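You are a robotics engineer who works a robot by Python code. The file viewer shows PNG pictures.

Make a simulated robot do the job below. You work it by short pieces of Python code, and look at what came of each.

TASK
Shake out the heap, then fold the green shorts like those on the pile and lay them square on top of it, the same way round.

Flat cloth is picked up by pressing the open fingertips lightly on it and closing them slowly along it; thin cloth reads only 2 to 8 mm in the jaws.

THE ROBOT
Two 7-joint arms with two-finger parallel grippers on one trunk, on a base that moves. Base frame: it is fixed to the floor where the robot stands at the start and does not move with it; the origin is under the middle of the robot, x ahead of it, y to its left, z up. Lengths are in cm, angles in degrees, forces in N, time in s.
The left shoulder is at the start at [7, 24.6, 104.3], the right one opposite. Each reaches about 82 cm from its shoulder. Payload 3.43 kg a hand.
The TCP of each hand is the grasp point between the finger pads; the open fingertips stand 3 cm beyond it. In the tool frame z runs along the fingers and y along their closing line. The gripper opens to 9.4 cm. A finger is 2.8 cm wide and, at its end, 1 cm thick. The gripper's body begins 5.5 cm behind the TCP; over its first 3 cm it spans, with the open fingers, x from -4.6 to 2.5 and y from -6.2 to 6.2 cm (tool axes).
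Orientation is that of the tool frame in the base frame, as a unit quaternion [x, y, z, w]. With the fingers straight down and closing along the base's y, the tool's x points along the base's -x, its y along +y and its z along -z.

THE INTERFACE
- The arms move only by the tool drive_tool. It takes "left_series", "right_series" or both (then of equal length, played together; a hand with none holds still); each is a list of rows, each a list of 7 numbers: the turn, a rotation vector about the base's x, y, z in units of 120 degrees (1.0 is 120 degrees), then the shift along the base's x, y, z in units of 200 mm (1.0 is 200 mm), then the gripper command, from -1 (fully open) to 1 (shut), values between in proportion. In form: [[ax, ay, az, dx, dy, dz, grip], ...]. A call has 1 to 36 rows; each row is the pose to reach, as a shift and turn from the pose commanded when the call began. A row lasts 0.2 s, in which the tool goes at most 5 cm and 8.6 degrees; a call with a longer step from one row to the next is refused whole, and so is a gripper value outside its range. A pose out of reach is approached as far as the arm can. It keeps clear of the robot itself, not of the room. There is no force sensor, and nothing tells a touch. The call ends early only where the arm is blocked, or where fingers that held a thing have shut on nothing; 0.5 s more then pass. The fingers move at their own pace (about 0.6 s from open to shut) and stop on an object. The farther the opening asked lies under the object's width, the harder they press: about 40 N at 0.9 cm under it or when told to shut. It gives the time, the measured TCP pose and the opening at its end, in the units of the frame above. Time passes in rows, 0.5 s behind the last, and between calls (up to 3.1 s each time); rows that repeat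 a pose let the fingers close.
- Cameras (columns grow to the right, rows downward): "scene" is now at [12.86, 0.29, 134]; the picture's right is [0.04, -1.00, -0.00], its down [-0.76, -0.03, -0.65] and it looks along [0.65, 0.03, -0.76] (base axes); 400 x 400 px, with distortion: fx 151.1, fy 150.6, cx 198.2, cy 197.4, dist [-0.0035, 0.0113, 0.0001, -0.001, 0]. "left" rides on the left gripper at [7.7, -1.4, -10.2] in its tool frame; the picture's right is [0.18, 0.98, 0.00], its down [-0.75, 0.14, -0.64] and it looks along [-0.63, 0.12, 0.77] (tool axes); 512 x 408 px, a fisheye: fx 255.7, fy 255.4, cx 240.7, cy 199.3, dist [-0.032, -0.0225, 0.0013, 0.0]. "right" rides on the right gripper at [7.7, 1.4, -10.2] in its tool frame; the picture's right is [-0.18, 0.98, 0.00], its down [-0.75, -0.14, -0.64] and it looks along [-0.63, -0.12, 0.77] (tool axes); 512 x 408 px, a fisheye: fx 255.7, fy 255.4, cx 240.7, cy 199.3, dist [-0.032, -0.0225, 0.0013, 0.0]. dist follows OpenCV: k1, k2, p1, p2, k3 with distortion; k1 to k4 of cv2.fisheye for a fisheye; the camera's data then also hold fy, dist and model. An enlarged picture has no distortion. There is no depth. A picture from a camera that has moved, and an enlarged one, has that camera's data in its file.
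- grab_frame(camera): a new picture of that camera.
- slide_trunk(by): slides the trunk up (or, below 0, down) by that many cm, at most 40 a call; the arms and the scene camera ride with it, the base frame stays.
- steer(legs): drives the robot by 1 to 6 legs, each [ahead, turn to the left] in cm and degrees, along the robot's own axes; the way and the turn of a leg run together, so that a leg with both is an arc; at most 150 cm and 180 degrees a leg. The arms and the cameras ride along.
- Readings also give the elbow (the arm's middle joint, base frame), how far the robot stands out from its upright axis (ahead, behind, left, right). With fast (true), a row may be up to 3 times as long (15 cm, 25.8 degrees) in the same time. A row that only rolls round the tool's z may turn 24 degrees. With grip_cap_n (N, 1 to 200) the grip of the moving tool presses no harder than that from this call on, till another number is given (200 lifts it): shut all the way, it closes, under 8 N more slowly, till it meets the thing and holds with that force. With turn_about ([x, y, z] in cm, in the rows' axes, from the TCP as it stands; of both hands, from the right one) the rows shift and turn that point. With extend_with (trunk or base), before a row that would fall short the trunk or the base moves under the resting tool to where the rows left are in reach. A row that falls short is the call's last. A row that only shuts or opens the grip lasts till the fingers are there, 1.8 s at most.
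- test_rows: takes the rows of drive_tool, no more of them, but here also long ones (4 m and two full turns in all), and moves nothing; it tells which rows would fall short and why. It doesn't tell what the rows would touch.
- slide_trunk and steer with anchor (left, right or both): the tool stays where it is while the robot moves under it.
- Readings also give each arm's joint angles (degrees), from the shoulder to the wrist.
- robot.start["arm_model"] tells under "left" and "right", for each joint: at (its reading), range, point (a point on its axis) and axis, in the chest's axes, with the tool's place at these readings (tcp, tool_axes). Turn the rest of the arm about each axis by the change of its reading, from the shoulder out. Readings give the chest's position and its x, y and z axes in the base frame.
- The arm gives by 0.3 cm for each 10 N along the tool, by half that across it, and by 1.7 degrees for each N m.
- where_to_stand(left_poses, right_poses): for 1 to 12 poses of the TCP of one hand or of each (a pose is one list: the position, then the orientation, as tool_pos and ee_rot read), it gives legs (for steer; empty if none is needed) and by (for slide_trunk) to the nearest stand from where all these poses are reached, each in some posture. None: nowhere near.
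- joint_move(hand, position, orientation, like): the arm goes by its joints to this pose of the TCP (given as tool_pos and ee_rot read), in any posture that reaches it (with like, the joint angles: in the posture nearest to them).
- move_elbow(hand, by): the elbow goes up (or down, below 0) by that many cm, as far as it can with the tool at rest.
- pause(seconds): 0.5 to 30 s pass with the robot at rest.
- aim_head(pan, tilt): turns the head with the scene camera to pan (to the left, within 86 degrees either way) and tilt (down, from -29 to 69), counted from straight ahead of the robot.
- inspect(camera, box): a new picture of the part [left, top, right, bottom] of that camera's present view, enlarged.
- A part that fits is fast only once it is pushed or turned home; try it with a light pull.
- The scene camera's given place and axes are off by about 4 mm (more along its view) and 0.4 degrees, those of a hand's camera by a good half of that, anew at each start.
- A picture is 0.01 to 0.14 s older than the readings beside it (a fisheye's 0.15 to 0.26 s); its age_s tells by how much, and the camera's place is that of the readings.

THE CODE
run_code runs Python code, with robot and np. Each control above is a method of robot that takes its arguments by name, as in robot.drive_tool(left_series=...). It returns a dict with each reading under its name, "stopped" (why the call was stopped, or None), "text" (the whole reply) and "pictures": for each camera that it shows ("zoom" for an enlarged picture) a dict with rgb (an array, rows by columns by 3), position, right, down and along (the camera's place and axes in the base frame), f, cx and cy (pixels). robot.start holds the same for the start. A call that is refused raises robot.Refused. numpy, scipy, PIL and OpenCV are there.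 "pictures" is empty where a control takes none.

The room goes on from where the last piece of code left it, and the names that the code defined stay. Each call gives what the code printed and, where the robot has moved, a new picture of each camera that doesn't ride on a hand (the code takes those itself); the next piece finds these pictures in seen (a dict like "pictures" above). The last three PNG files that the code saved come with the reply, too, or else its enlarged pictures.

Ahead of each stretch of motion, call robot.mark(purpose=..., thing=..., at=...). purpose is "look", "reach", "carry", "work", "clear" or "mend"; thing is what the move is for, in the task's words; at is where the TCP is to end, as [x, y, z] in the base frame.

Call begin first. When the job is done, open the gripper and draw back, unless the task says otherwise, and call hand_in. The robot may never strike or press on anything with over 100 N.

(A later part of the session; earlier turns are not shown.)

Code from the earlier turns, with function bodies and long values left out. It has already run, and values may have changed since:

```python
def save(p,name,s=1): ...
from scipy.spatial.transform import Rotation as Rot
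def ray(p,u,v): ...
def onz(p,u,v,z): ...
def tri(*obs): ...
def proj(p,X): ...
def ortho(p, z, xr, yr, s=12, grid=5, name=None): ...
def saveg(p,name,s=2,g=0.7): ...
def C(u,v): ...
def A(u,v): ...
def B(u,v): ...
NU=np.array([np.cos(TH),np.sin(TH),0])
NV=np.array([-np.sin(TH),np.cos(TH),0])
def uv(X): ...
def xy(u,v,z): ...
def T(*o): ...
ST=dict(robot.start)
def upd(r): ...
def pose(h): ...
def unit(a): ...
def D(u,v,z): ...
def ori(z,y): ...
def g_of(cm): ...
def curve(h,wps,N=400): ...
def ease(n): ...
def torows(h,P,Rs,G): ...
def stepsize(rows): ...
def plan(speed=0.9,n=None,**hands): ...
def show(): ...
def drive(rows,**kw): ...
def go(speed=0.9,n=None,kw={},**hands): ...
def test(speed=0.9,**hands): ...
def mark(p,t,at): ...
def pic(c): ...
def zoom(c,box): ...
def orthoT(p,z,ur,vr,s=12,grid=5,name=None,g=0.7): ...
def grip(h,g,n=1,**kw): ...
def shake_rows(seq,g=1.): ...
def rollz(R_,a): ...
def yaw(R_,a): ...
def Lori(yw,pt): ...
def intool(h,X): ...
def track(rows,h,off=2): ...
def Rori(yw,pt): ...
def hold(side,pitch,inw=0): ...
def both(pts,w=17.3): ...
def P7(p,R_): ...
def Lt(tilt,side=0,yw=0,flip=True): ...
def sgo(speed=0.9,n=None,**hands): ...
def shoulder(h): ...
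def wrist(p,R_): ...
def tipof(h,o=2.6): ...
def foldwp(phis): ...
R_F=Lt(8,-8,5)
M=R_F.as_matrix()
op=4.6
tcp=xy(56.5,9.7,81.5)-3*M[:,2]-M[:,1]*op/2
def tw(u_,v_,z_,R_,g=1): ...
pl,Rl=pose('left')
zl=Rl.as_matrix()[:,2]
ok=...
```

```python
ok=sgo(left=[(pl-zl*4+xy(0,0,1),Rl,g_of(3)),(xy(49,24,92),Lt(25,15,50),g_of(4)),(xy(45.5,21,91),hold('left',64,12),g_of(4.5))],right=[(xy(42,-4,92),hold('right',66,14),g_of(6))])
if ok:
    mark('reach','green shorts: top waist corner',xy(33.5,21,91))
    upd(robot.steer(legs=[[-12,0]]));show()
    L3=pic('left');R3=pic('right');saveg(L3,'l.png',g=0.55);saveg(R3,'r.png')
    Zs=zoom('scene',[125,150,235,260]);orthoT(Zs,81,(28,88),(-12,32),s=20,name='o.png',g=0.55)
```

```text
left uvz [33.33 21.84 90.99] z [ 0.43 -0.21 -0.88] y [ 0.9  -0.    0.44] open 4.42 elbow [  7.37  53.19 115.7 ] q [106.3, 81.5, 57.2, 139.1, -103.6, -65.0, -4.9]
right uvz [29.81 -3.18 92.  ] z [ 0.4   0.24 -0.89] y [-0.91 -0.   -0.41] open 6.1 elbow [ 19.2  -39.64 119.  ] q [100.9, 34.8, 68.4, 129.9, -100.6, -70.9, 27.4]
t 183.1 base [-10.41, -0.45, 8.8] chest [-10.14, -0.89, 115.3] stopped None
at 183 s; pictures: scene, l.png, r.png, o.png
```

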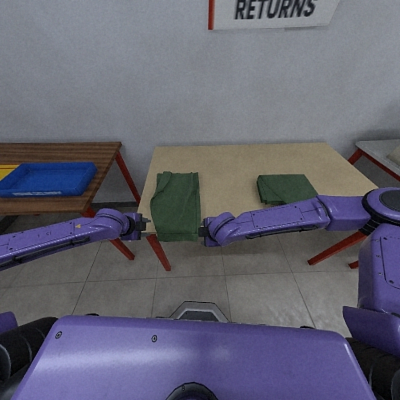

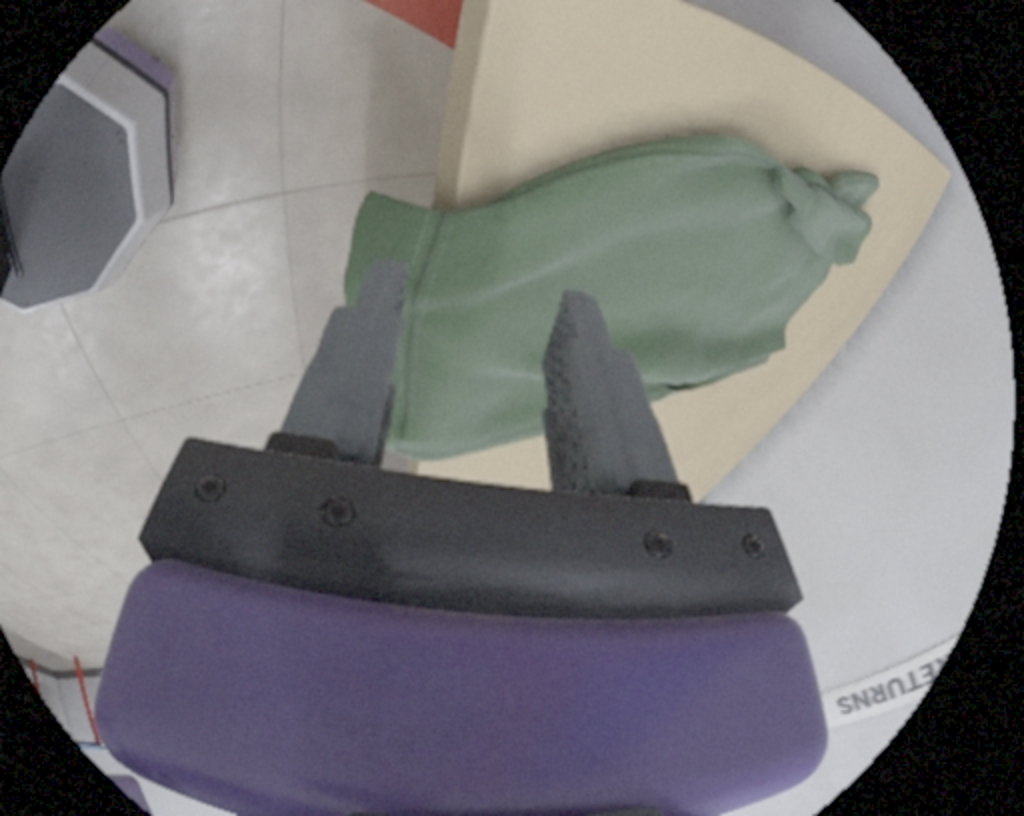

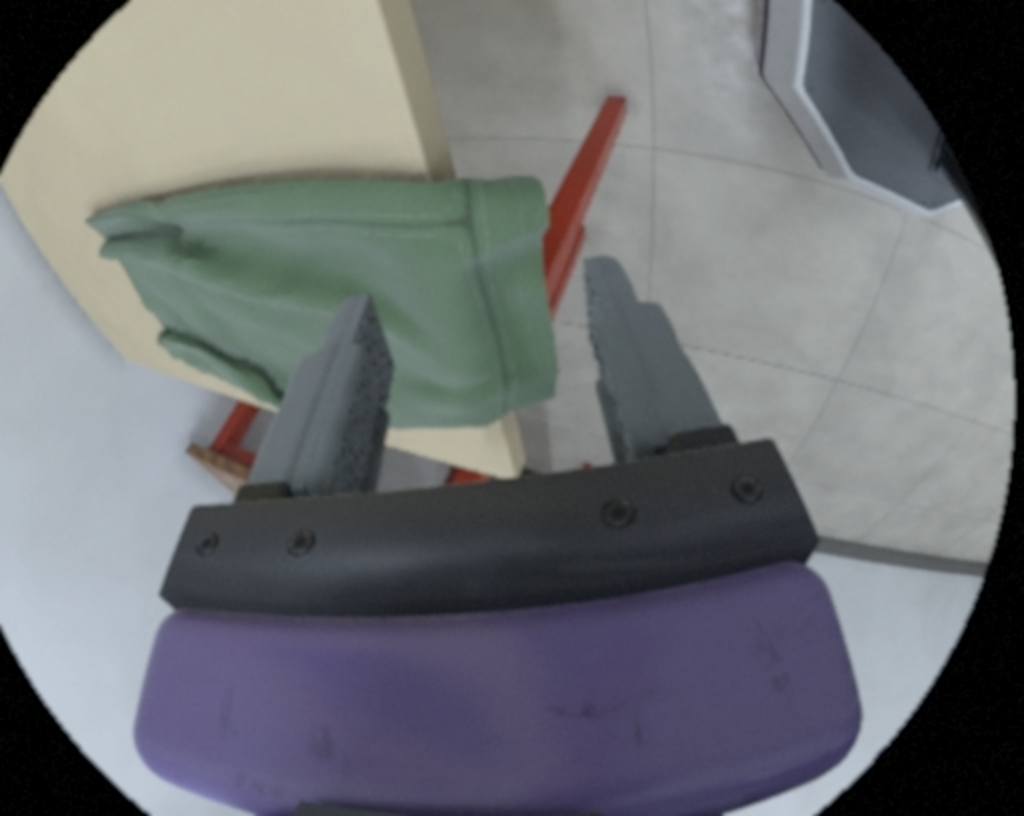

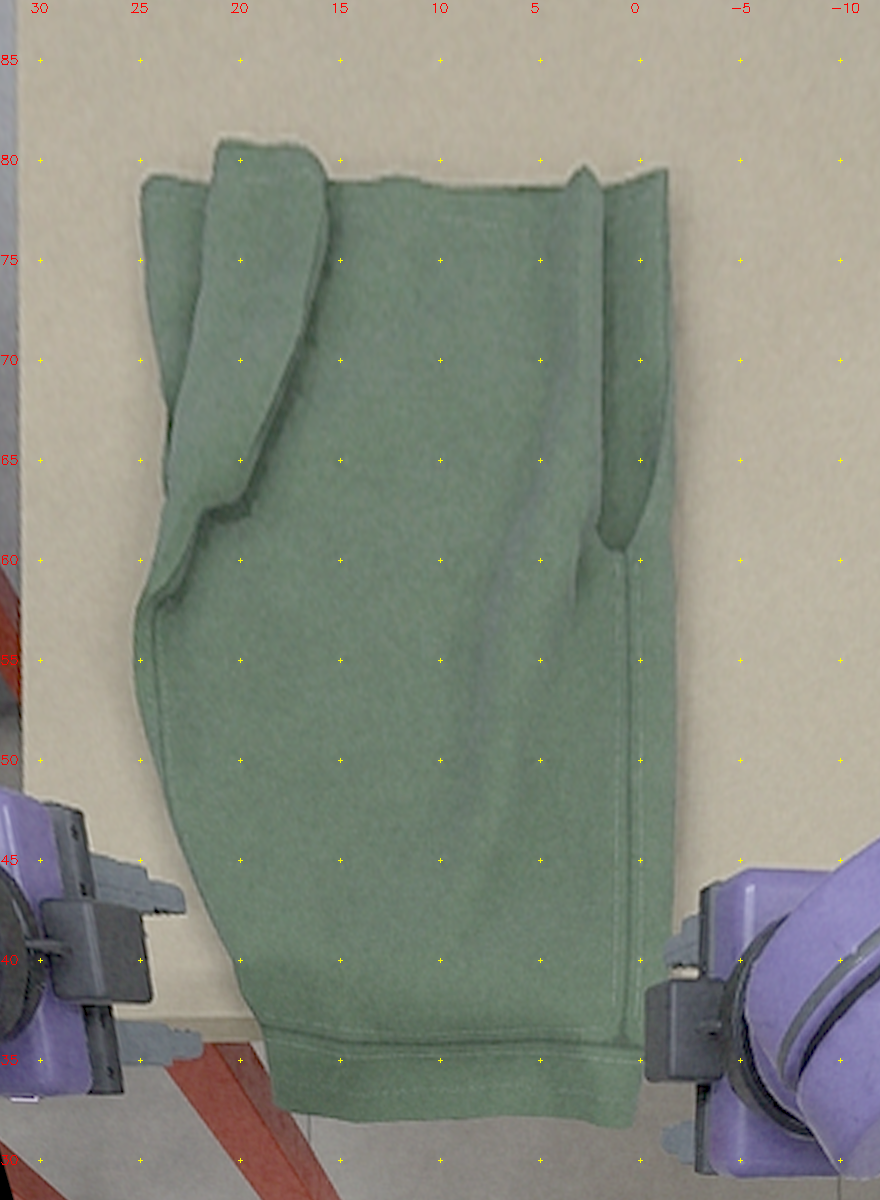

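```python
print('top corner',T((L3,371/2,190/2),(R3,555/2,398/2),(Zs,*proj(Zs,xy(32.5,18.2,81))[0])))
print('band seam L',T((L3,441/2,210/2),(R3,507/2,412/2)))
print('fold end',T((R3,540/2,182/2),(Zs,*proj(Zs,xy(31.7,0.6,81))[0])))
print('edge',[uv(onz(L3,a/2,b/2,80.2)) for a,b in ((487,10),(458,195))],[uv(onz(R3,a/2,b/2,80.2)) for a,b in ((384,10),(428,170))])
R_W=hold('left',15,20)
if sgo(left=[(xy(28.5,20,85),hold('left',35,16),g_of(5)),(xy(27.5,19.3,80.3),R_W,g_of(5))]):
    show();L4=pic('left');saveg(L4,'l.png',g=0.55)
    Za=zoom('left',[150,60,350,260]);saveg(Za,'a.png',g=0.55)
```

```text
top corner (array([28.87, 26.37, 77.25]), array([34.  , 19.32, 77.25]), [0.18, 0.39, 0.25])
band seam L (array([31.67, 26.95, 79.47]), array([36.85, 19.26, 79.47]), [0.06, 0.06])
fold end (array([32.44,  7.94, 76.74]), array([33.39,  0.56, 76.74]), [0.22, 0.22])
edge [array([36.95, 29.06, 80.2 ]), array([37.28, 20.46, 80.2 ])] [array([ 37.29, -10.55,  80.2 ]), array([37.36, -2.08, 80.2 ])]
NOT RUN: left hand would fall short: row 2, 3, 4, 5, 6, 7, 8, 9 (row 2: joint 4 at its end (1 is at the shoulder); short by 0.4 cm and 1.0 degrees; another posture of the arm reaches the last pose; with extend_with the robot looks for a place from which the rows are in reach)
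at 183 s; pictures: scene
```

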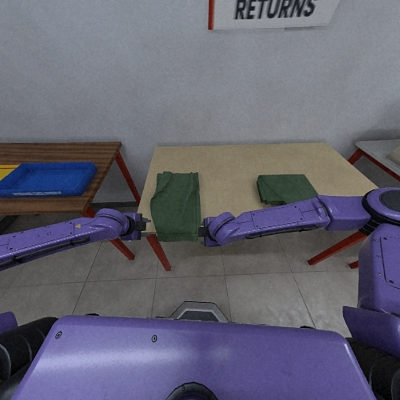

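```python
R_W=hold('left',12,22)
if sgo(left=[(xy(32,22.5,85),hold('left',52,14),g_of(5)),(xy(29.5,21,80.5),hold('left',28,19),g_of(5)),(xy(28,20.3,78.8),R_W,g_of(5))]):
    show();L4=pic('left');saveg(L4,'l.png',g=0.55)
    Za=zoom('left',[150,60,350,260]);saveg(Za,'a.png',g=0.55)
```

```text
NOT RUN: left hand would fall short: row 4, 5, 6, 7, 8, 9 (row 4: joint 5 at its end (1 is at the shoulder); short by 1.2 cm and 5.0 degrees; another posture of the arm reaches the last pose; with extend_with the robot looks for a place from which the rows are in reach)
at 183 s; pictures: scene
```

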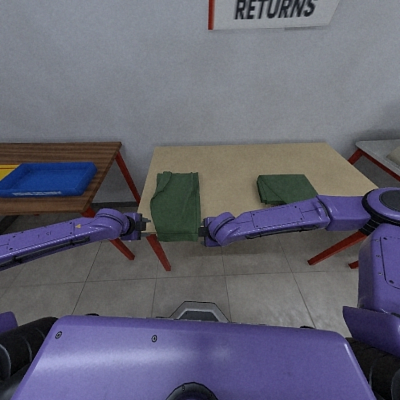

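```python
from scipy.optimize import least_squares
AM=robot.start['arm_model']
def fk(h,q,chest=None):
    m=AM[h];Rm=np.eye(3);t=np.zeros(3);pts=[]
    for i in range(7):
        ax=np.array(m['axis'][i]);pt=np.array(m['point'][i]);pts.append(Rm@pt+t)
        Ri=Rot.from_rotvec(ax/np.linalg.norm(ax)*np.radians(q[i]-m['at'][i])).as_matrix()
        t=Rm@(pt-Ri@pt)+t;Rm=Rm@Ri
    c,A_=chest or (np.array(ST['chest position']),np.array(ST['chest axes']).T)
    return c+A_@(Rm@np.array(m['tcp'])+t),Rot.from_matrix(A_@Rm@np.array(m['tool_axes']).T),[c+A_@p for p in pts]
def ik(h,p,R_,q0,ez=None,chest=None,bounds=True):
    rg=np.array(AM[h]['range'])
    def f(q):
        P,Q,pts=fk(h,q,chest);e=np.r_[P-p,(Q*R_.inv()).as_rotvec()*30,(q-q0)*0.002]
        return np.r_[e,0.2*(pts[3][2]-ez)] if ez is not None else e
    s=least_squares(f,np.clip(q0,rg[:,0]+.1,rg[:,1]-.1),bounds=(rg[:,0],rg[:,1]) if bounds else (-np.inf,np.inf))
    return s.x,np.linalg.norm(s.fun[:6]),uv(fk(h,s.x,chest)[2][3])
print(fk('left',ST['left_joint angles'])[0],ST['left_tool_pos'])
for pt,iw in ((15,20),(25,35),(35,35),(20,50)):
    for ez in (110,100,92):
        q,e,el=ik('left',xy(33.5,18,79.5),hold('left',pt,iw),np.array(ST['left_joint angles']),ez,bounds=False);print(pt,iw,ez,q.round(),round(e,2),el)
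for pt,iw in ((25,35),(35,35),(25,45),(35,20)):
    print(pt,iw);test(left=[(xy(32,23.5,85),hold('left',52,iw),g_of(5)),(xy(29.5,22,80.5),hold('left',pt,iw),g_of(5)),(xy(33.5,18,79.5),hold('left',pt,iw),g_of(5))])
```

```text
[27.69 28.72 91.04] [27.66, 28.68, 90.99]
15 20 110 [  82.   51.   31.  122. -204.  -87.   76.] 0.0 [ 18.74  45.77 109.98]
15 20 100 [  -1.   64.  123.  122. -232.  -48.   39.] 0.01 [  1.69  50.13 100.17]
15 20 92 [ -35.   24.  170.  122. -201.   -8.  -46.] 0.01 [-13.65  37.66  91.88]
25 35 110 [ 251.  109. -129.  121. -236.  -43.   69.] 0.01 [ 10.91  51.23 109.68]
25 35 100 [ -20.   61.  152.  121. -229.  -11.   20.] 0.01 [-2.56 50.17 99.96]
25 35 92 [ -33.   28.  177.  121. -106.  -26. -119.] 0.01 [-11.87  39.57  92.09]
35 35 110 [ 241.  105. -113.  123. -418.   28.  220.] 0.02 [  8.6   52.15 109.41]
35 35 100 [ -20.   61.  156.  123. -160.  -15.  -39.] 0.01 [ -2.41  50.24 100.06]
35 35 92 [ -30.   30.  177.  123. -115.  -37.  -95.] 0.0 [-10.57  40.42  92.08]
20 50 110 [ 251.  110. -130.  112. -115.   43. -102.] 0.01 [ 11.3   51.02 109.61]
20 50 100 [ -15.   62.  150.  112. -181.   19.  -44.] 0.01 [ -1.22  50.32 100.15]
20 50 92 [ -28.   32.  177.  112. -260.   38.    6.] 0.01 [-9.24 41.37 92.21]
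25 35
every row is in reach
35 35
every row is in reach
25 45
every row is in reach
35 20
every row is in reach
at 183 s; pictures: scene
```

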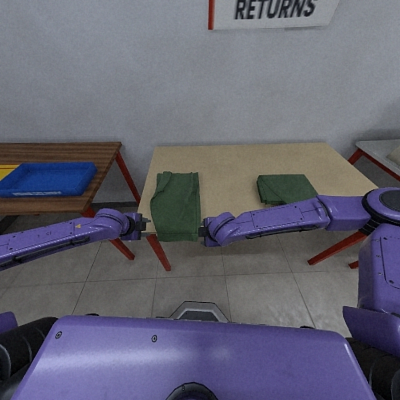

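```python
done=False
for pt in (15,20,25):
    R_W=hold('left',pt,35);M=R_W.as_matrix()
    gW=xy(35.7,17.3,78.9)-3*M[:,2]
    path=[(xy(32,24,85),hold('left',50,30),g_of(6)),(gW-5*M[:,2]+xy(0,0,0.5),R_W,g_of(6.2))]
    t=robot.test_rows(**plan(left=path+[(gW,R_W,g_of(6.2))]))['text'];print(pt,t[:150])
    if 'every row' in t:
        sgo(speed=0.8,left=path);done=True;break
if done:
    show();L4=pic('left');saveg(L4,'l.png',g=0.55)
    Za=zoom('left',[150,60,350,260]);saveg(Za,'a.png',g=0.55)
```

```text
15 every row is in reach
left uvz [29.28 21.91 81.18] z [ 0.79 -0.57 -0.21] y [ 0.26 -0.    0.97] open 6.11 elbow [-11.74  48.1  100.1 ] q [133.4, 130.7, -3.4, 124.1, -165.0, 11.6, -71.8]
right uvz [29.74 -3.18 92.04] z [ 0.4   0.24 -0.89] y [-0.91 -0.   -0.41] open 6.1 elbow [ 19.2  -39.64 119.  ] q [100.9, 34.8, 68.4, 129.9, -100.6, -70.9, 27.4]
t 186.1 base [-10.41, -0.44, 8.8] chest [-10.22, -0.9, 115.3] stopped None
at 186 s; pictures: scene, l.png, a.png
```

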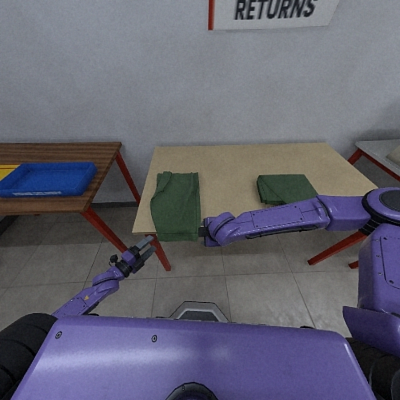

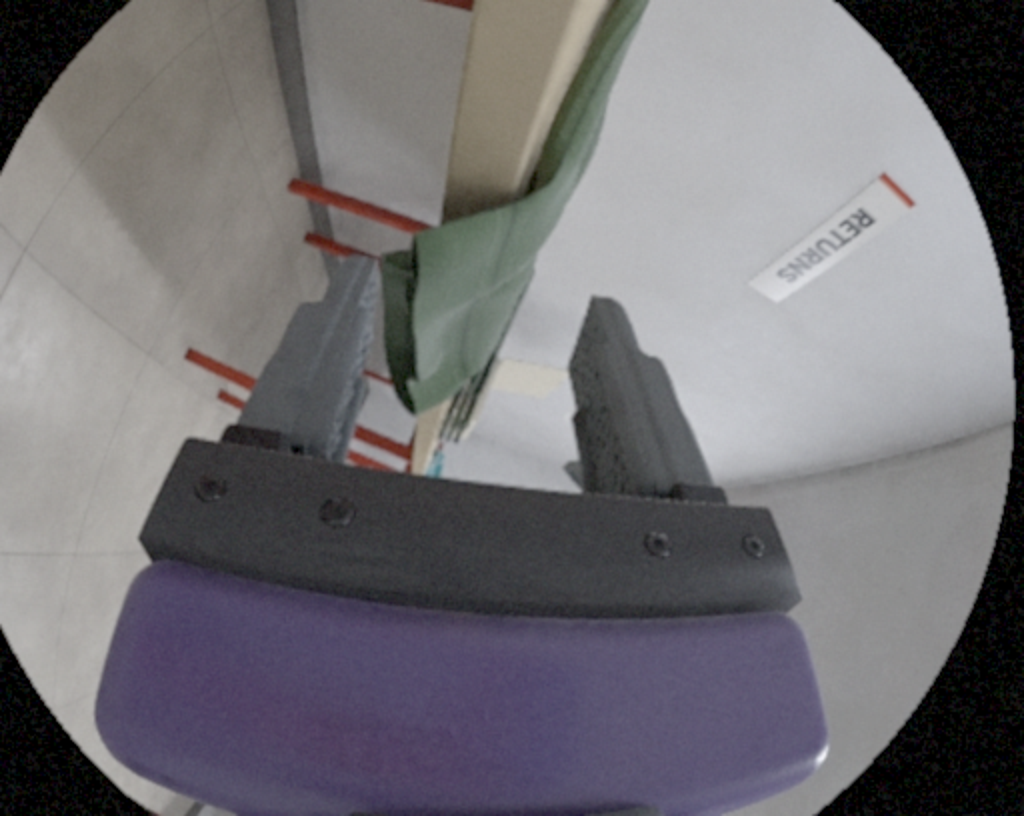

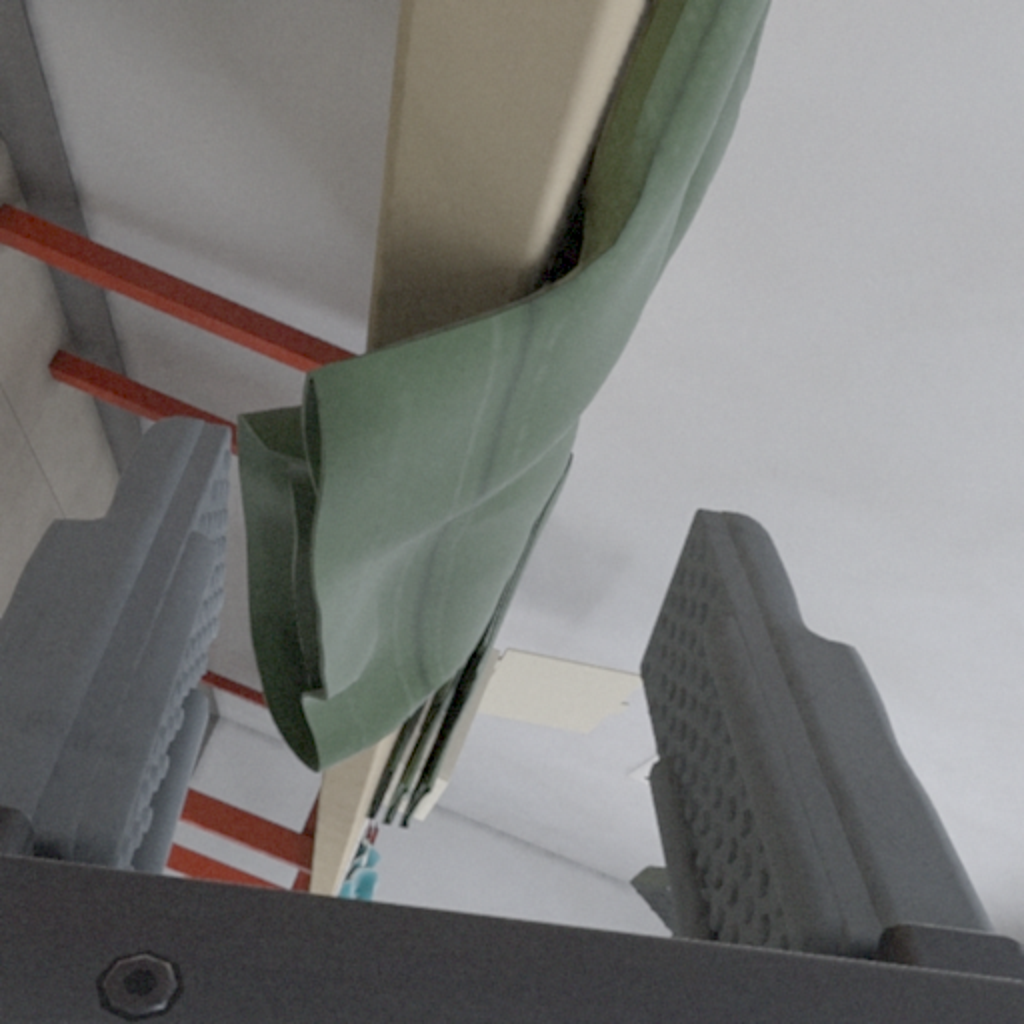

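```python
print('top',T((Za,310/2,373/2),(L3,371/2,190/2),(R3,555/2,398/2)))
o,d=ray(Za,240/2,417/2)
for vv in (14.5,15.5,16.5): 
    t=(vv-o@NV)/(d@NV);print(vv,uv(o+t*d))
for nm,(a,b) in dict(botmid=(252,620),fold=(318,770),lay2=(295,520)).items():
    o,d=ray(Za,a/2,b/2);print(nm,[uv(o+d*(uu-o@NU)/(d@NU)) for uu in (33.5,34.5,35.5)])
o,d=ray(Za,575/2,140/2);print('table edge',uv(o+d*(37.25-o@NU)/(d@NU)));o,d=ray(Za,390/2,140/2);print('table under',uv(o+d*(37.25-o@NU)/(d@NU)))
```

```text
top (array([28.76, 26.46, 77.31]), array([33.91, 19.43, 77.31]), [0.12, 0.24, 0.33])
14.5 [35.42 14.5  75.4 ]
15.5 [34.89 15.5  75.68]
16.5 [34.36 16.5  75.96]
botmid [array([33.5 ,  8.64, 76.31]), array([34.5 ,  5.61, 75.77]), array([35.5 ,  2.58, 75.23])]
fold [array([33.5 , -4.57, 78.47]), array([34.5 , -9.18, 78.19]), array([ 35.5 , -13.78,  77.91])]
lay2 [array([33.5 , 15.22, 77.4 ]), array([34.5 , 12.97, 76.99]), array([35.5 , 10.72, 76.58])]
table edge [37.25 22.24 79.89]
table under [37.25 20.87 77.27]
at 186 s; pictures: none, as the robot has not moved
```

```python
M=R_W.as_matrix();gW=xy(35.5,17.8,79.15)-3*M[:,2]
mark('mend','green shorts: top waist corner',gW)
if sgo(speed=0.4,left=[(gW-3*M[:,2]-xy(0,0,0.5),R_W,g_of(6.1)),(gW,R_W,g_of(6.1))]):
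    saveg(zoom('left',[150,60,350,260]),'a.png',g=0.55)
    sgo(n=5,left=[(gW+xy(0,0,1.5),R_W,1)]);show()
    saveg(zoom('left',[150,60,350,260]),'b.png',g=0.55)
    saveg(zoom('right',[170,60,340,260]),'c.png')
```

```text
left uvz [33.08 19.59 81.23] z [ 0.79 -0.57 -0.21] y [ 0.26 -0.    0.97] open 0.34 elbow [-7.66 47.99 97.9 ] q [147.3, 129.2, -13.2, 120.9, -135.4, 6.6, -96.3]
right uvz [29.74 -3.18 92.05] z [ 0.4   0.24 -0.88] y [-0.91 -0.   -0.41] open 6.1 elbow [ 19.2  -39.64 119.  ] q [100.8, 34.8, 68.4, 129.9, -100.7, -70.8, 27.4]
t 189.0 base [-10.41, -0.45, 8.8] chest [-10.22, -0.9, 115.33] stopped None
at 189 s; pictures: scene, a.png, b.png, c.png
```

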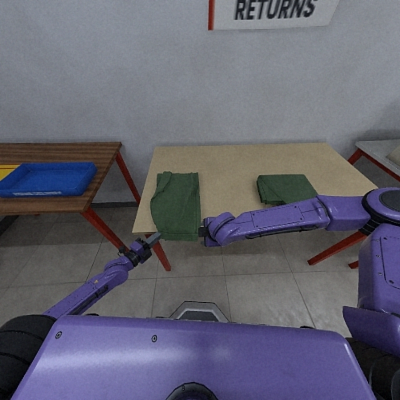

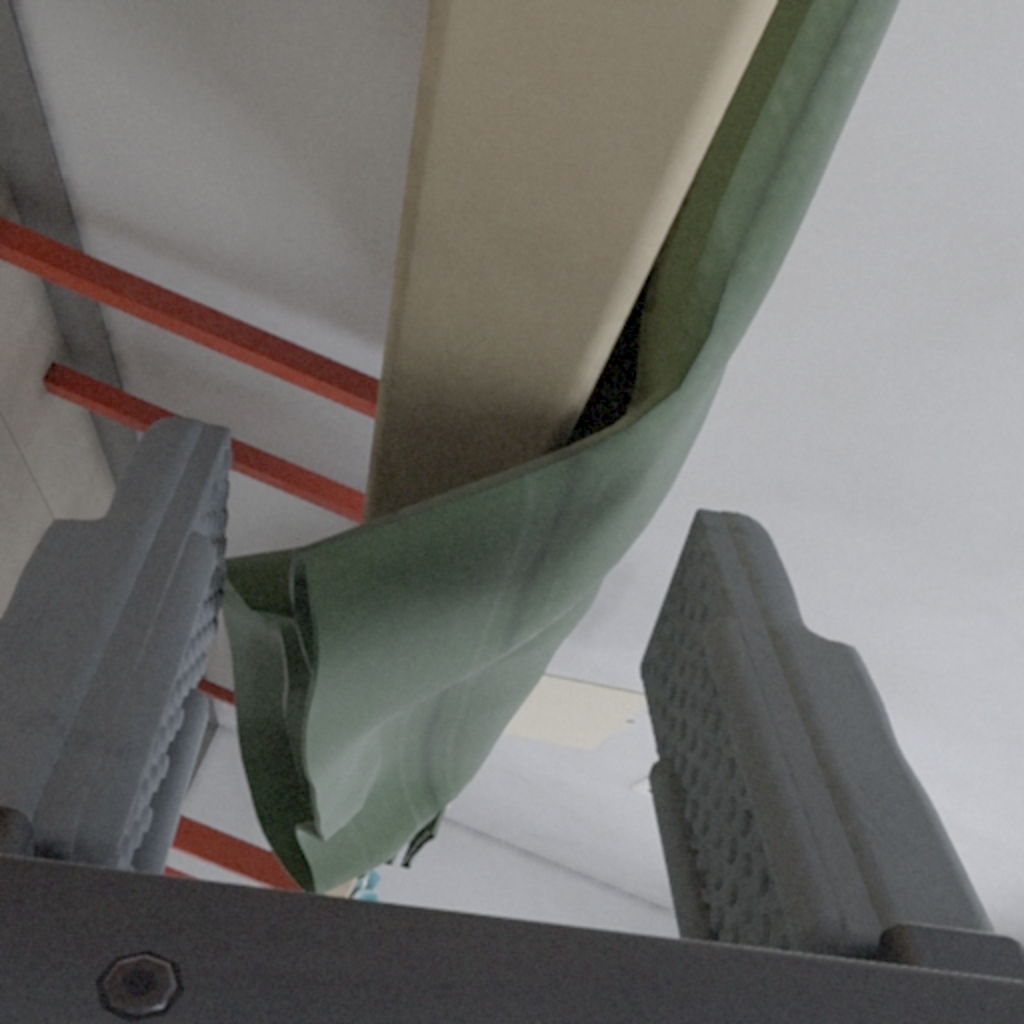

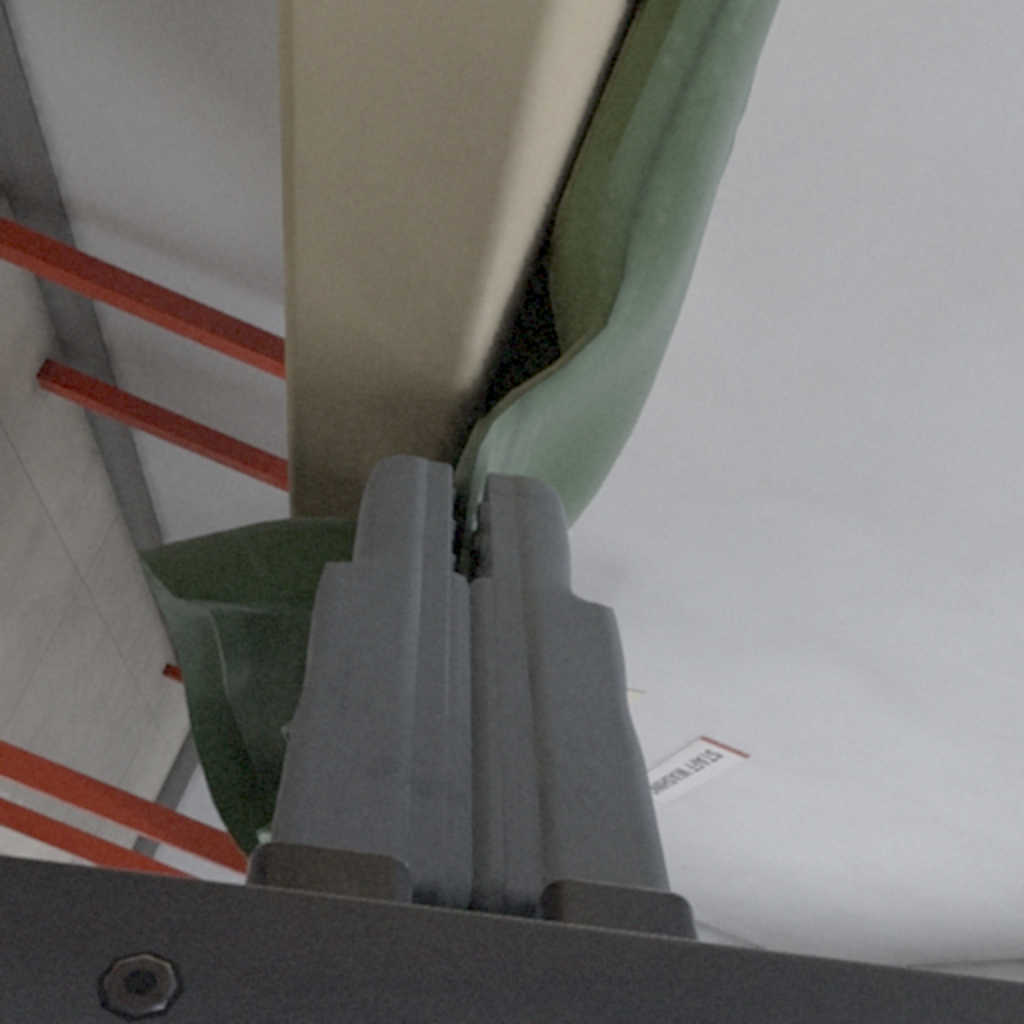

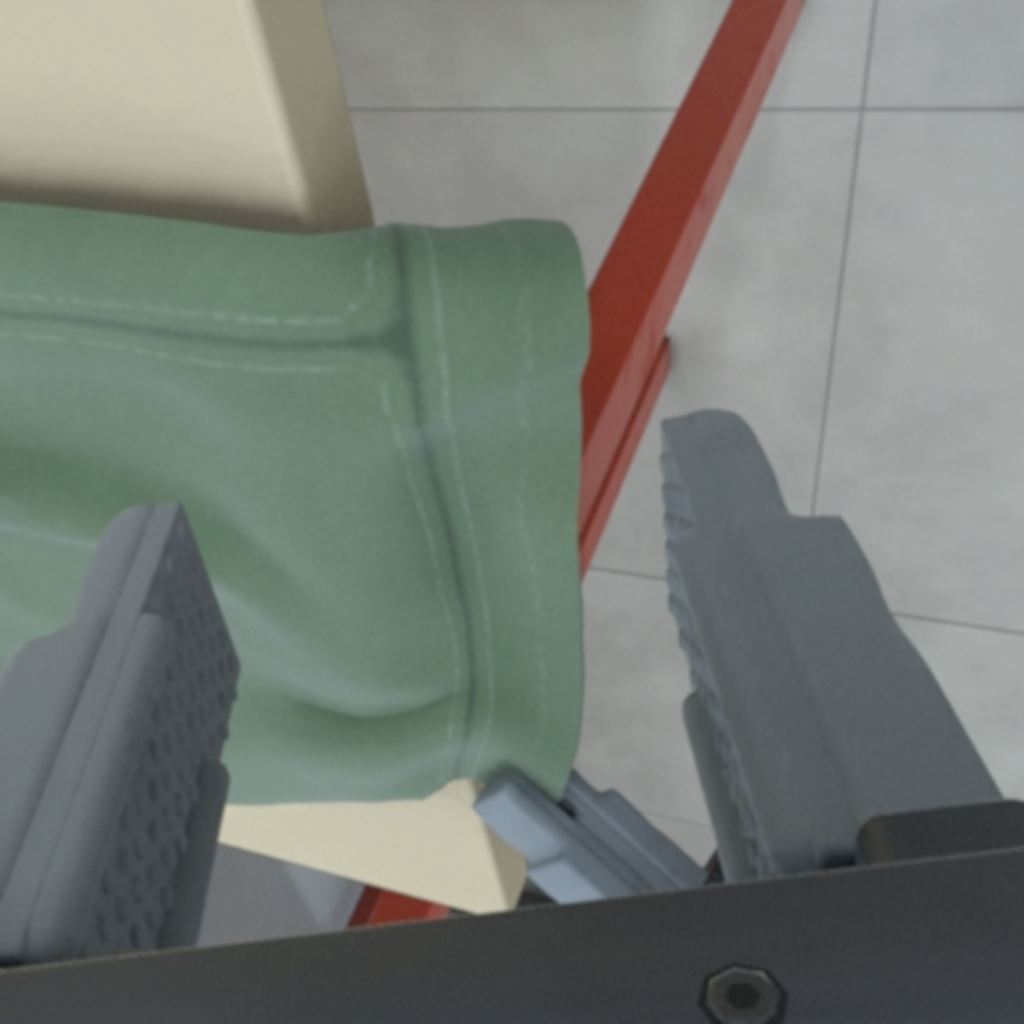

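```python
Rm_=hold('left',28,40)
mark('mend','green shorts: even up the waist corners',xy(33.4,16,82))
if sgo(speed=0.55,left=[tw(36.8,15.5,88,hold('left',22,37)),tw(41,7,95,Rm_),tw(38.3,10.5,89,hold('left',22,37)),tw(35.8,14.2,81.6,R_W)]):
    show()
    Za=zoom('left',[150,60,350,260]);saveg(Za,'a.png',g=0.55)
    saveg(zoom('right',[170,60,340,260]),'c.png')
    Zs=zoom('scene',[125,150,235,260]);orthoT(Zs,81,(28,88),(-12,32),s=20,name='o.png',g=0.55)
```

```text
NOT RUN: left hand would fall short: row 9, 10, 11, 12 (row 9: joint 1, 2 at its end (1 is at the shoulder); short by 0.9 cm and 0.0 degrees; another posture of the arm reaches the last pose; with extend_with the robot looks for a place from which the rows are in reach)
at 189 s; pictures: scene
```

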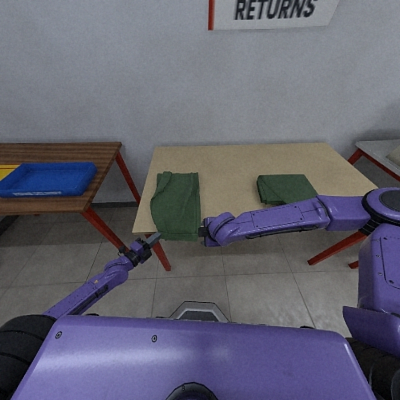

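```python
opts={}
for nm,(a,b,c) in dict(A=((15,35),(15,35),(15,35)),B=((30,35),(45,35),(30,35)),C=((15,45),(15,55),(15,45)),D=((25,25),(35,20),(25,25)),E=((35,35),(55,30),(45,35))).items():
    opts[nm]=[tw(36.8,15.5,88,hold('left',*a)),tw(41,7,95,hold('left',*b)),tw(38.3,10.5,89,hold('left',*c)),tw(35.8,14.2,81.6,R_W if nm!='E' else hold('left',28,35))]
    print(nm,robot.test_rows(**plan(0.55,left=opts[nm]))['text'][:200])
```

```text
A left hand would fall short: row 10, 11 (row 10: joint 1, 2 at its end (1 is at the shoulder); short by 1.1 cm and 0.0 degrees; another posture of the arm reaches the last pose; with extend_with the ro
B left hand would fall short: row 8, 9, 10, 11, 12, 13, 14 (row 8: joint 1, 2 at its end (1 is at the shoulder); short by 0.7 cm and 1.0 degrees; another posture of the arm reaches the last pose; with e
C left hand would fall short: row 7, 8, 9, 10, 11, 12, 13 (row 7: joint 1 at its end (1 is at the shoulder); short by 1.7 cm and 1.0 degrees; another posture of the arm reaches the last pose; with exten
D left hand would fall short: row 8, 9, 10, 11, 12, 13 (row 8: joint 1, 2 at its end (1 is at the shoulder); short by 1.2 cm and 1.0 degrees; another posture of the arm reaches the last pose; with exten
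E left hand would fall short: row 9, 10, 11, 12, 13, 14, 15, 16 (row 9: joint 1, 2 at its end (1 is at the shoulder); short by 1.5 cm and 2.0 degrees; another posture of the arm reaches the last pose; w
at 189 s; pictures: scene
```

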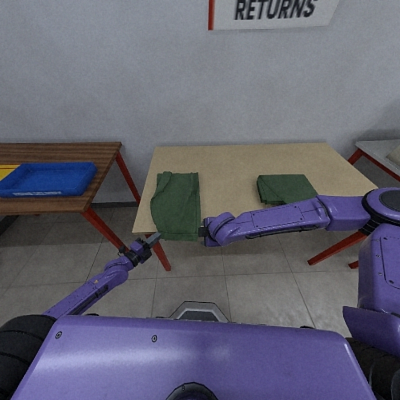

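```python
q=np.array(ST['left_joint angles']);p,R_=pose('left')
for ez in range(98,116,2):
    q,e,el=ik('left',p,R_,q,ez);print(ez,q.round(),round(e,2),el)
    if ez==108: q108=q.copy()
q=q108
for w_ in [tw(36.8,15.5,88,hold('left',22,37)),tw(41,7,95,Rm_),tw(38.3,10.5,89,hold('left',22,37)),tw(35.8,14.2,81.6,R_W),tw(35.8,14.2,78.6,R_W)]:
    q,e,el=ik('left',w_[0],w_[1],q);print(q.round(),round(e,2),el)
```

```text
98 [ 147.  129.  -13.  121. -135.    7.  -97.] 0.0 [-7.59 48.04 98.  ]
100 [ 151.  122.  -20.  121. -110.   14. -120.] 0.0 [-5.05 49.93 99.96]
102 [ 158.  115.  -29.  121. -102.   21. -128.] 0.0 [ -2.3   51.32 101.98]
104 [ 170.  109.  -44.  121.  -98.   29. -131.] 0.0 [  0.54  52.19 103.97]
106 [ 170.  108.  -44.  121.  -98.   29. -131.] 0.11 [  0.56  52.25 104.12]
108 [ 170.  108.  -44.  121.  -98.   29. -131.] 0.21 [  0.59  52.31 104.27]
110 [ 170.  108.  -44.  121.  -98.   29. -131.] 0.32 [  0.62  52.38 104.43]
112 [ 170.  107.  -44.  121.  -98.   30. -130.] 0.43 [  0.65  52.44 104.58]
114 [ 170.  107.  -44.  122.  -98.   30. -130.] 0.54 [  0.68  52.5  104.74]
[ 170.  103.  -31.  133.  -46.   19. -164.] 0.01 [  1.55  53.22 107.08]
[ 170.   98.  -21.  140.  -22.   15. -172.] 8.18 [  2.32  53.8  109.82]
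[ 170.  112.  -31.  132.  -44.   18. -172.] 3.46 [  0.73  51.74 102.99]
[ 153.  133.  -19.  123.  -62.    5. -172.] 0.0 [-6.86 46.42 95.86]
[ 151.  144.  -15.  117.  -65.   -5. -172.] 0.0 [-9.43 42.44 93.06]
at 189 s; pictures: none, as the robot has not moved
```

```python
for ap in ((42,8,93),(43,7,93),(42,9,92),(41,10,91),(40,11,90)):
    for o_ in ((15,35),(10,25)):
        path=[tw(37,15.5,86.5,R_W),tw(*ap,hold('left',*o_)),tw(38.3,11.5,87,R_W),tw(35.8,14.2,81.6,R_W)]
        print(ap,o_,robot.test_rows(**plan(0.55,left=path))['text'][:130])
```

```text
(42, 8, 93) (15, 35) left hand would fall short: row 9, 10 (row 9: joint 1, 2 at its end (1 is at the shoulder); short by 0.8 cm and 0.0 degrees; anoth
(42, 8, 93) (10, 25) left hand would fall short: row 7, 8, 9, 10, 11 (row 7: joint 2, 5 at its end (1 is at the shoulder); short by 0.7 cm and 1.0 degr
(43, 7, 93) (15, 35) left hand would fall short: row 9, 10, 11, 12 (row 9: joint 1, 2 at its end (1 is at the shoulder); short by 1.2 cm and 0.0 degree
(43, 7, 93) (10, 25) left hand would fall short: row 8, 9, 10, 11, 12, 13 (row 8: joint 2, 5 at its end (1 is at the shoulder); short by 1.9 cm and 2.0
(42, 9, 92) (15, 35) every row is in reach
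(42, 9, 92) (10, 25) left hand would fall short: row 7, 8, 9, 10 (row 7: joint 2, 5 at its end (1 is at the shoulder); short by 0.9 cm and 1.0 degrees;
(41, 10, 91) (15, 35) every row is in reach
(41, 10, 91) (10, 25) left hand would fall short: row 7, 8, 9 (row 7: joint 2, 5 at its end (1 is at the shoulder); short by 1.9 cm and 3.0 degrees; ano
(40, 11, 90) (15, 35) every row is in reach
(40, 11, 90) (10, 25) left hand would fall short: row 6, 7, 8 (row 6: joint 2, 5 at its end (1 is at the shoulder); short by 0.8 cm and 1.0 degrees; ano
at 189 s; pictures: scene
```

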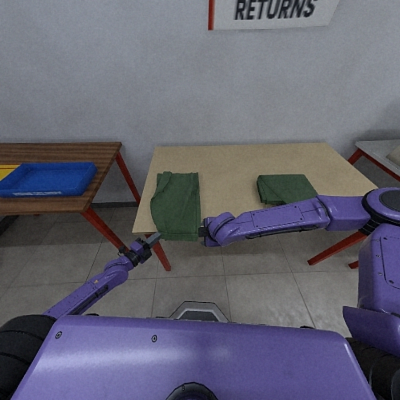

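```python
if sgo(speed=0.55,left=[tw(37,15.5,86.5,R_W),tw(42,9,92,R_W),tw(38.3,11.5,87,R_W),tw(35.8,14.2,81.6,R_W)]):
    show()
    Za=zoom('left',[150,60,350,260]);saveg(Za,'a.png',g=0.55)
    saveg(zoom('right',[170,60,340,260]),'c.png')
    Zs=zoom('scene',[125,150,235,260]);orthoT(Zs,81,(28,88),(-12,32),s=20,name='o.png',g=0.55)
```

```text
left uvz [33.57 15.81 82.2 ] z [ 0.79 -0.58 -0.21] y [0.26 0.   0.97] open 0.34 elbow [-8.25 44.94 94.9 ] q [151.0, 137.4, -15.3, 122.5, -151.8, -1.9, -81.5]
right uvz [29.74 -3.18 92.04] z [ 0.4   0.24 -0.89] y [-0.91 -0.   -0.41] open 6.1 elbow [ 19.2  -39.64 119.  ] q [100.8, 34.8, 68.4, 129.9, -100.7, -70.8, 27.4]
t 192.7 base [-10.41, -0.45, 8.8] chest [-10.23, -0.9, 115.33] stopped None
at 193 s; pictures: scene, a.png, c.png, o.png
```

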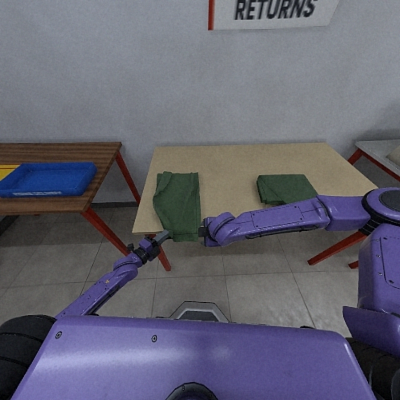

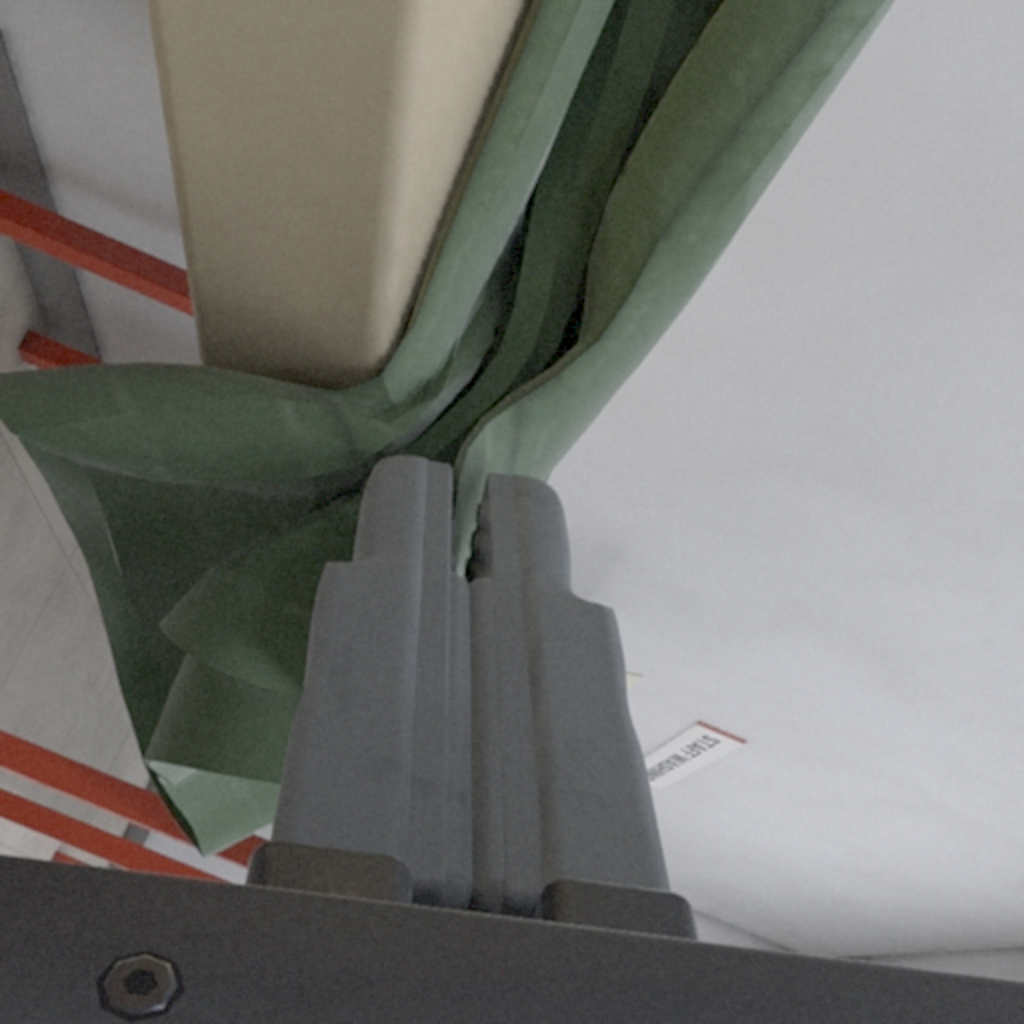

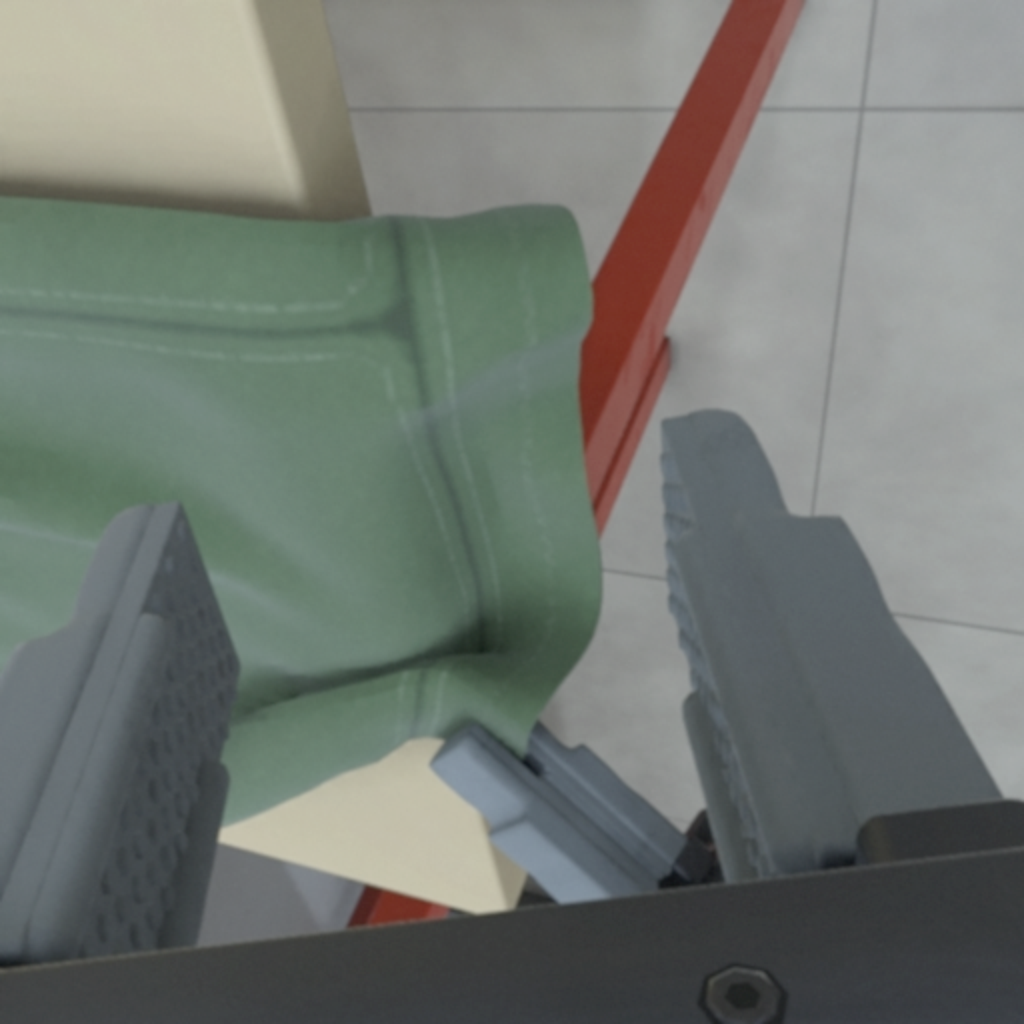

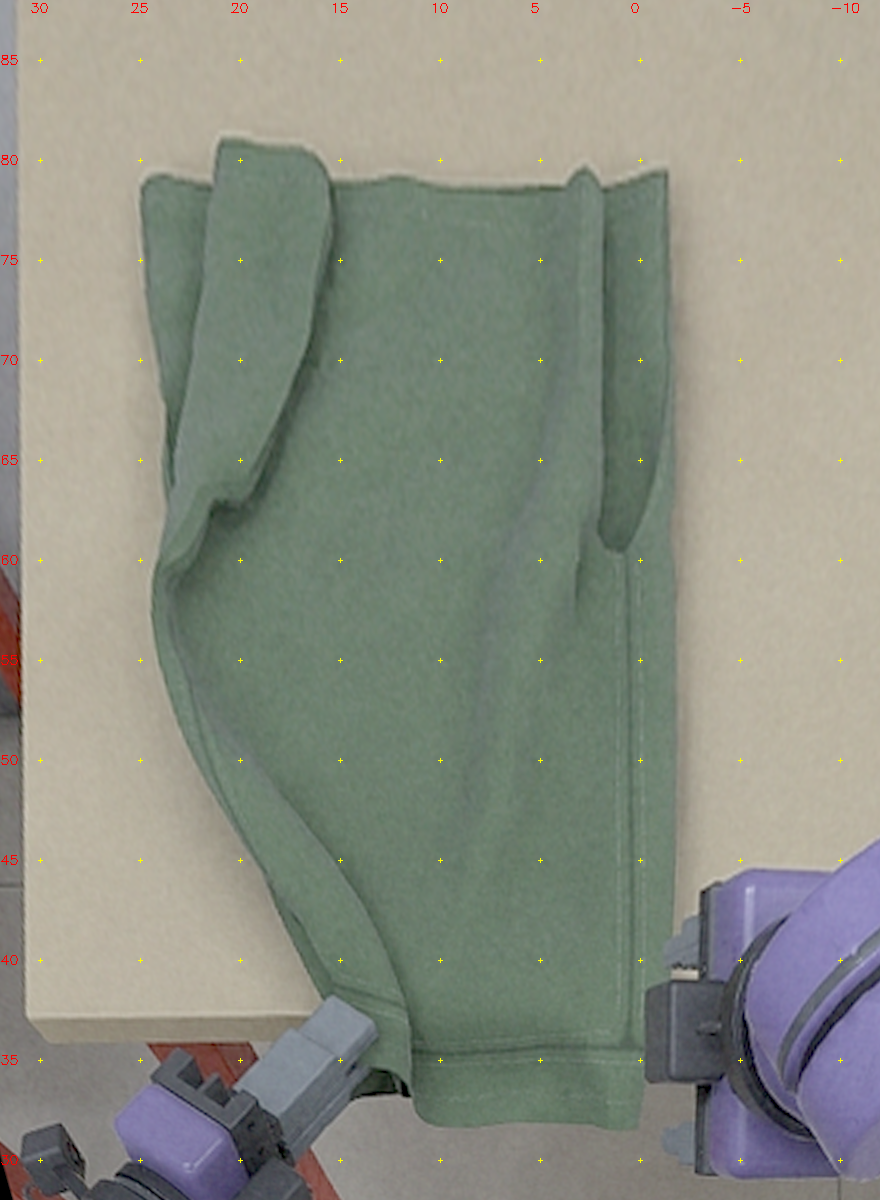

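```python
for pt in (15,25,35):
    R_Q=hold('right',pt,35)
    mv=dict(left=[tw(36.2,17.3,86.5,R_W)],right=[(xy(28.5,-3,87),hold('right',45,28),g_of(5)),tw(30.8,1.3,83,R_Q,g_of(4.5))])
    t=robot.test_rows(**plan(0.8,left=mv['left'],right=mv['right']+[tw(35.5,4.6,81.5,R_Q,g_of(4.5))]))['text'];print(pt,t[:200])
    if 'every row' in t:
        mark('mend','green shorts: top waistband near the fold',xy(30,0,83));sgo(speed=0.8,**mv);break
show()
L3=pic('left');R3=pic('right');saveg(R3,'r.png',g=0.6)
Za=zoom('right',[130,60,350,260]);saveg(Za,'a.png',g=0.55)
Zs=zoom('scene',[140,195,220,275]);saveg(Zs,'b.png',s=3,g=0.55)
```

```text
15 every row is in reach
left uvz [34.05 18.83 87.08] z [ 0.79 -0.57 -0.22] y [ 0.26 -0.    0.97] open 0.34 elbow [-8.55 47.68 97.9 ] q [145.0, 131.0, -4.7, 130.1, -146.6, -5.7, -76.7]
right uvz [28.62 -0.35 83.58] z [ 0.79  0.58 -0.21] y [-0.26 -0.   -0.97] open 4.69 elbow [-14.75 -29.26  88.5 ] q [-24.4, 15.6, 146.8, 122.2, -162.8, -18.5, -90.8]
t 197.5 base [-10.41, -0.44, 8.8] chest [-10.21, -0.93, 115.32] stopped None
at 198 s; pictures: scene, r.png, a.png, b.png
```

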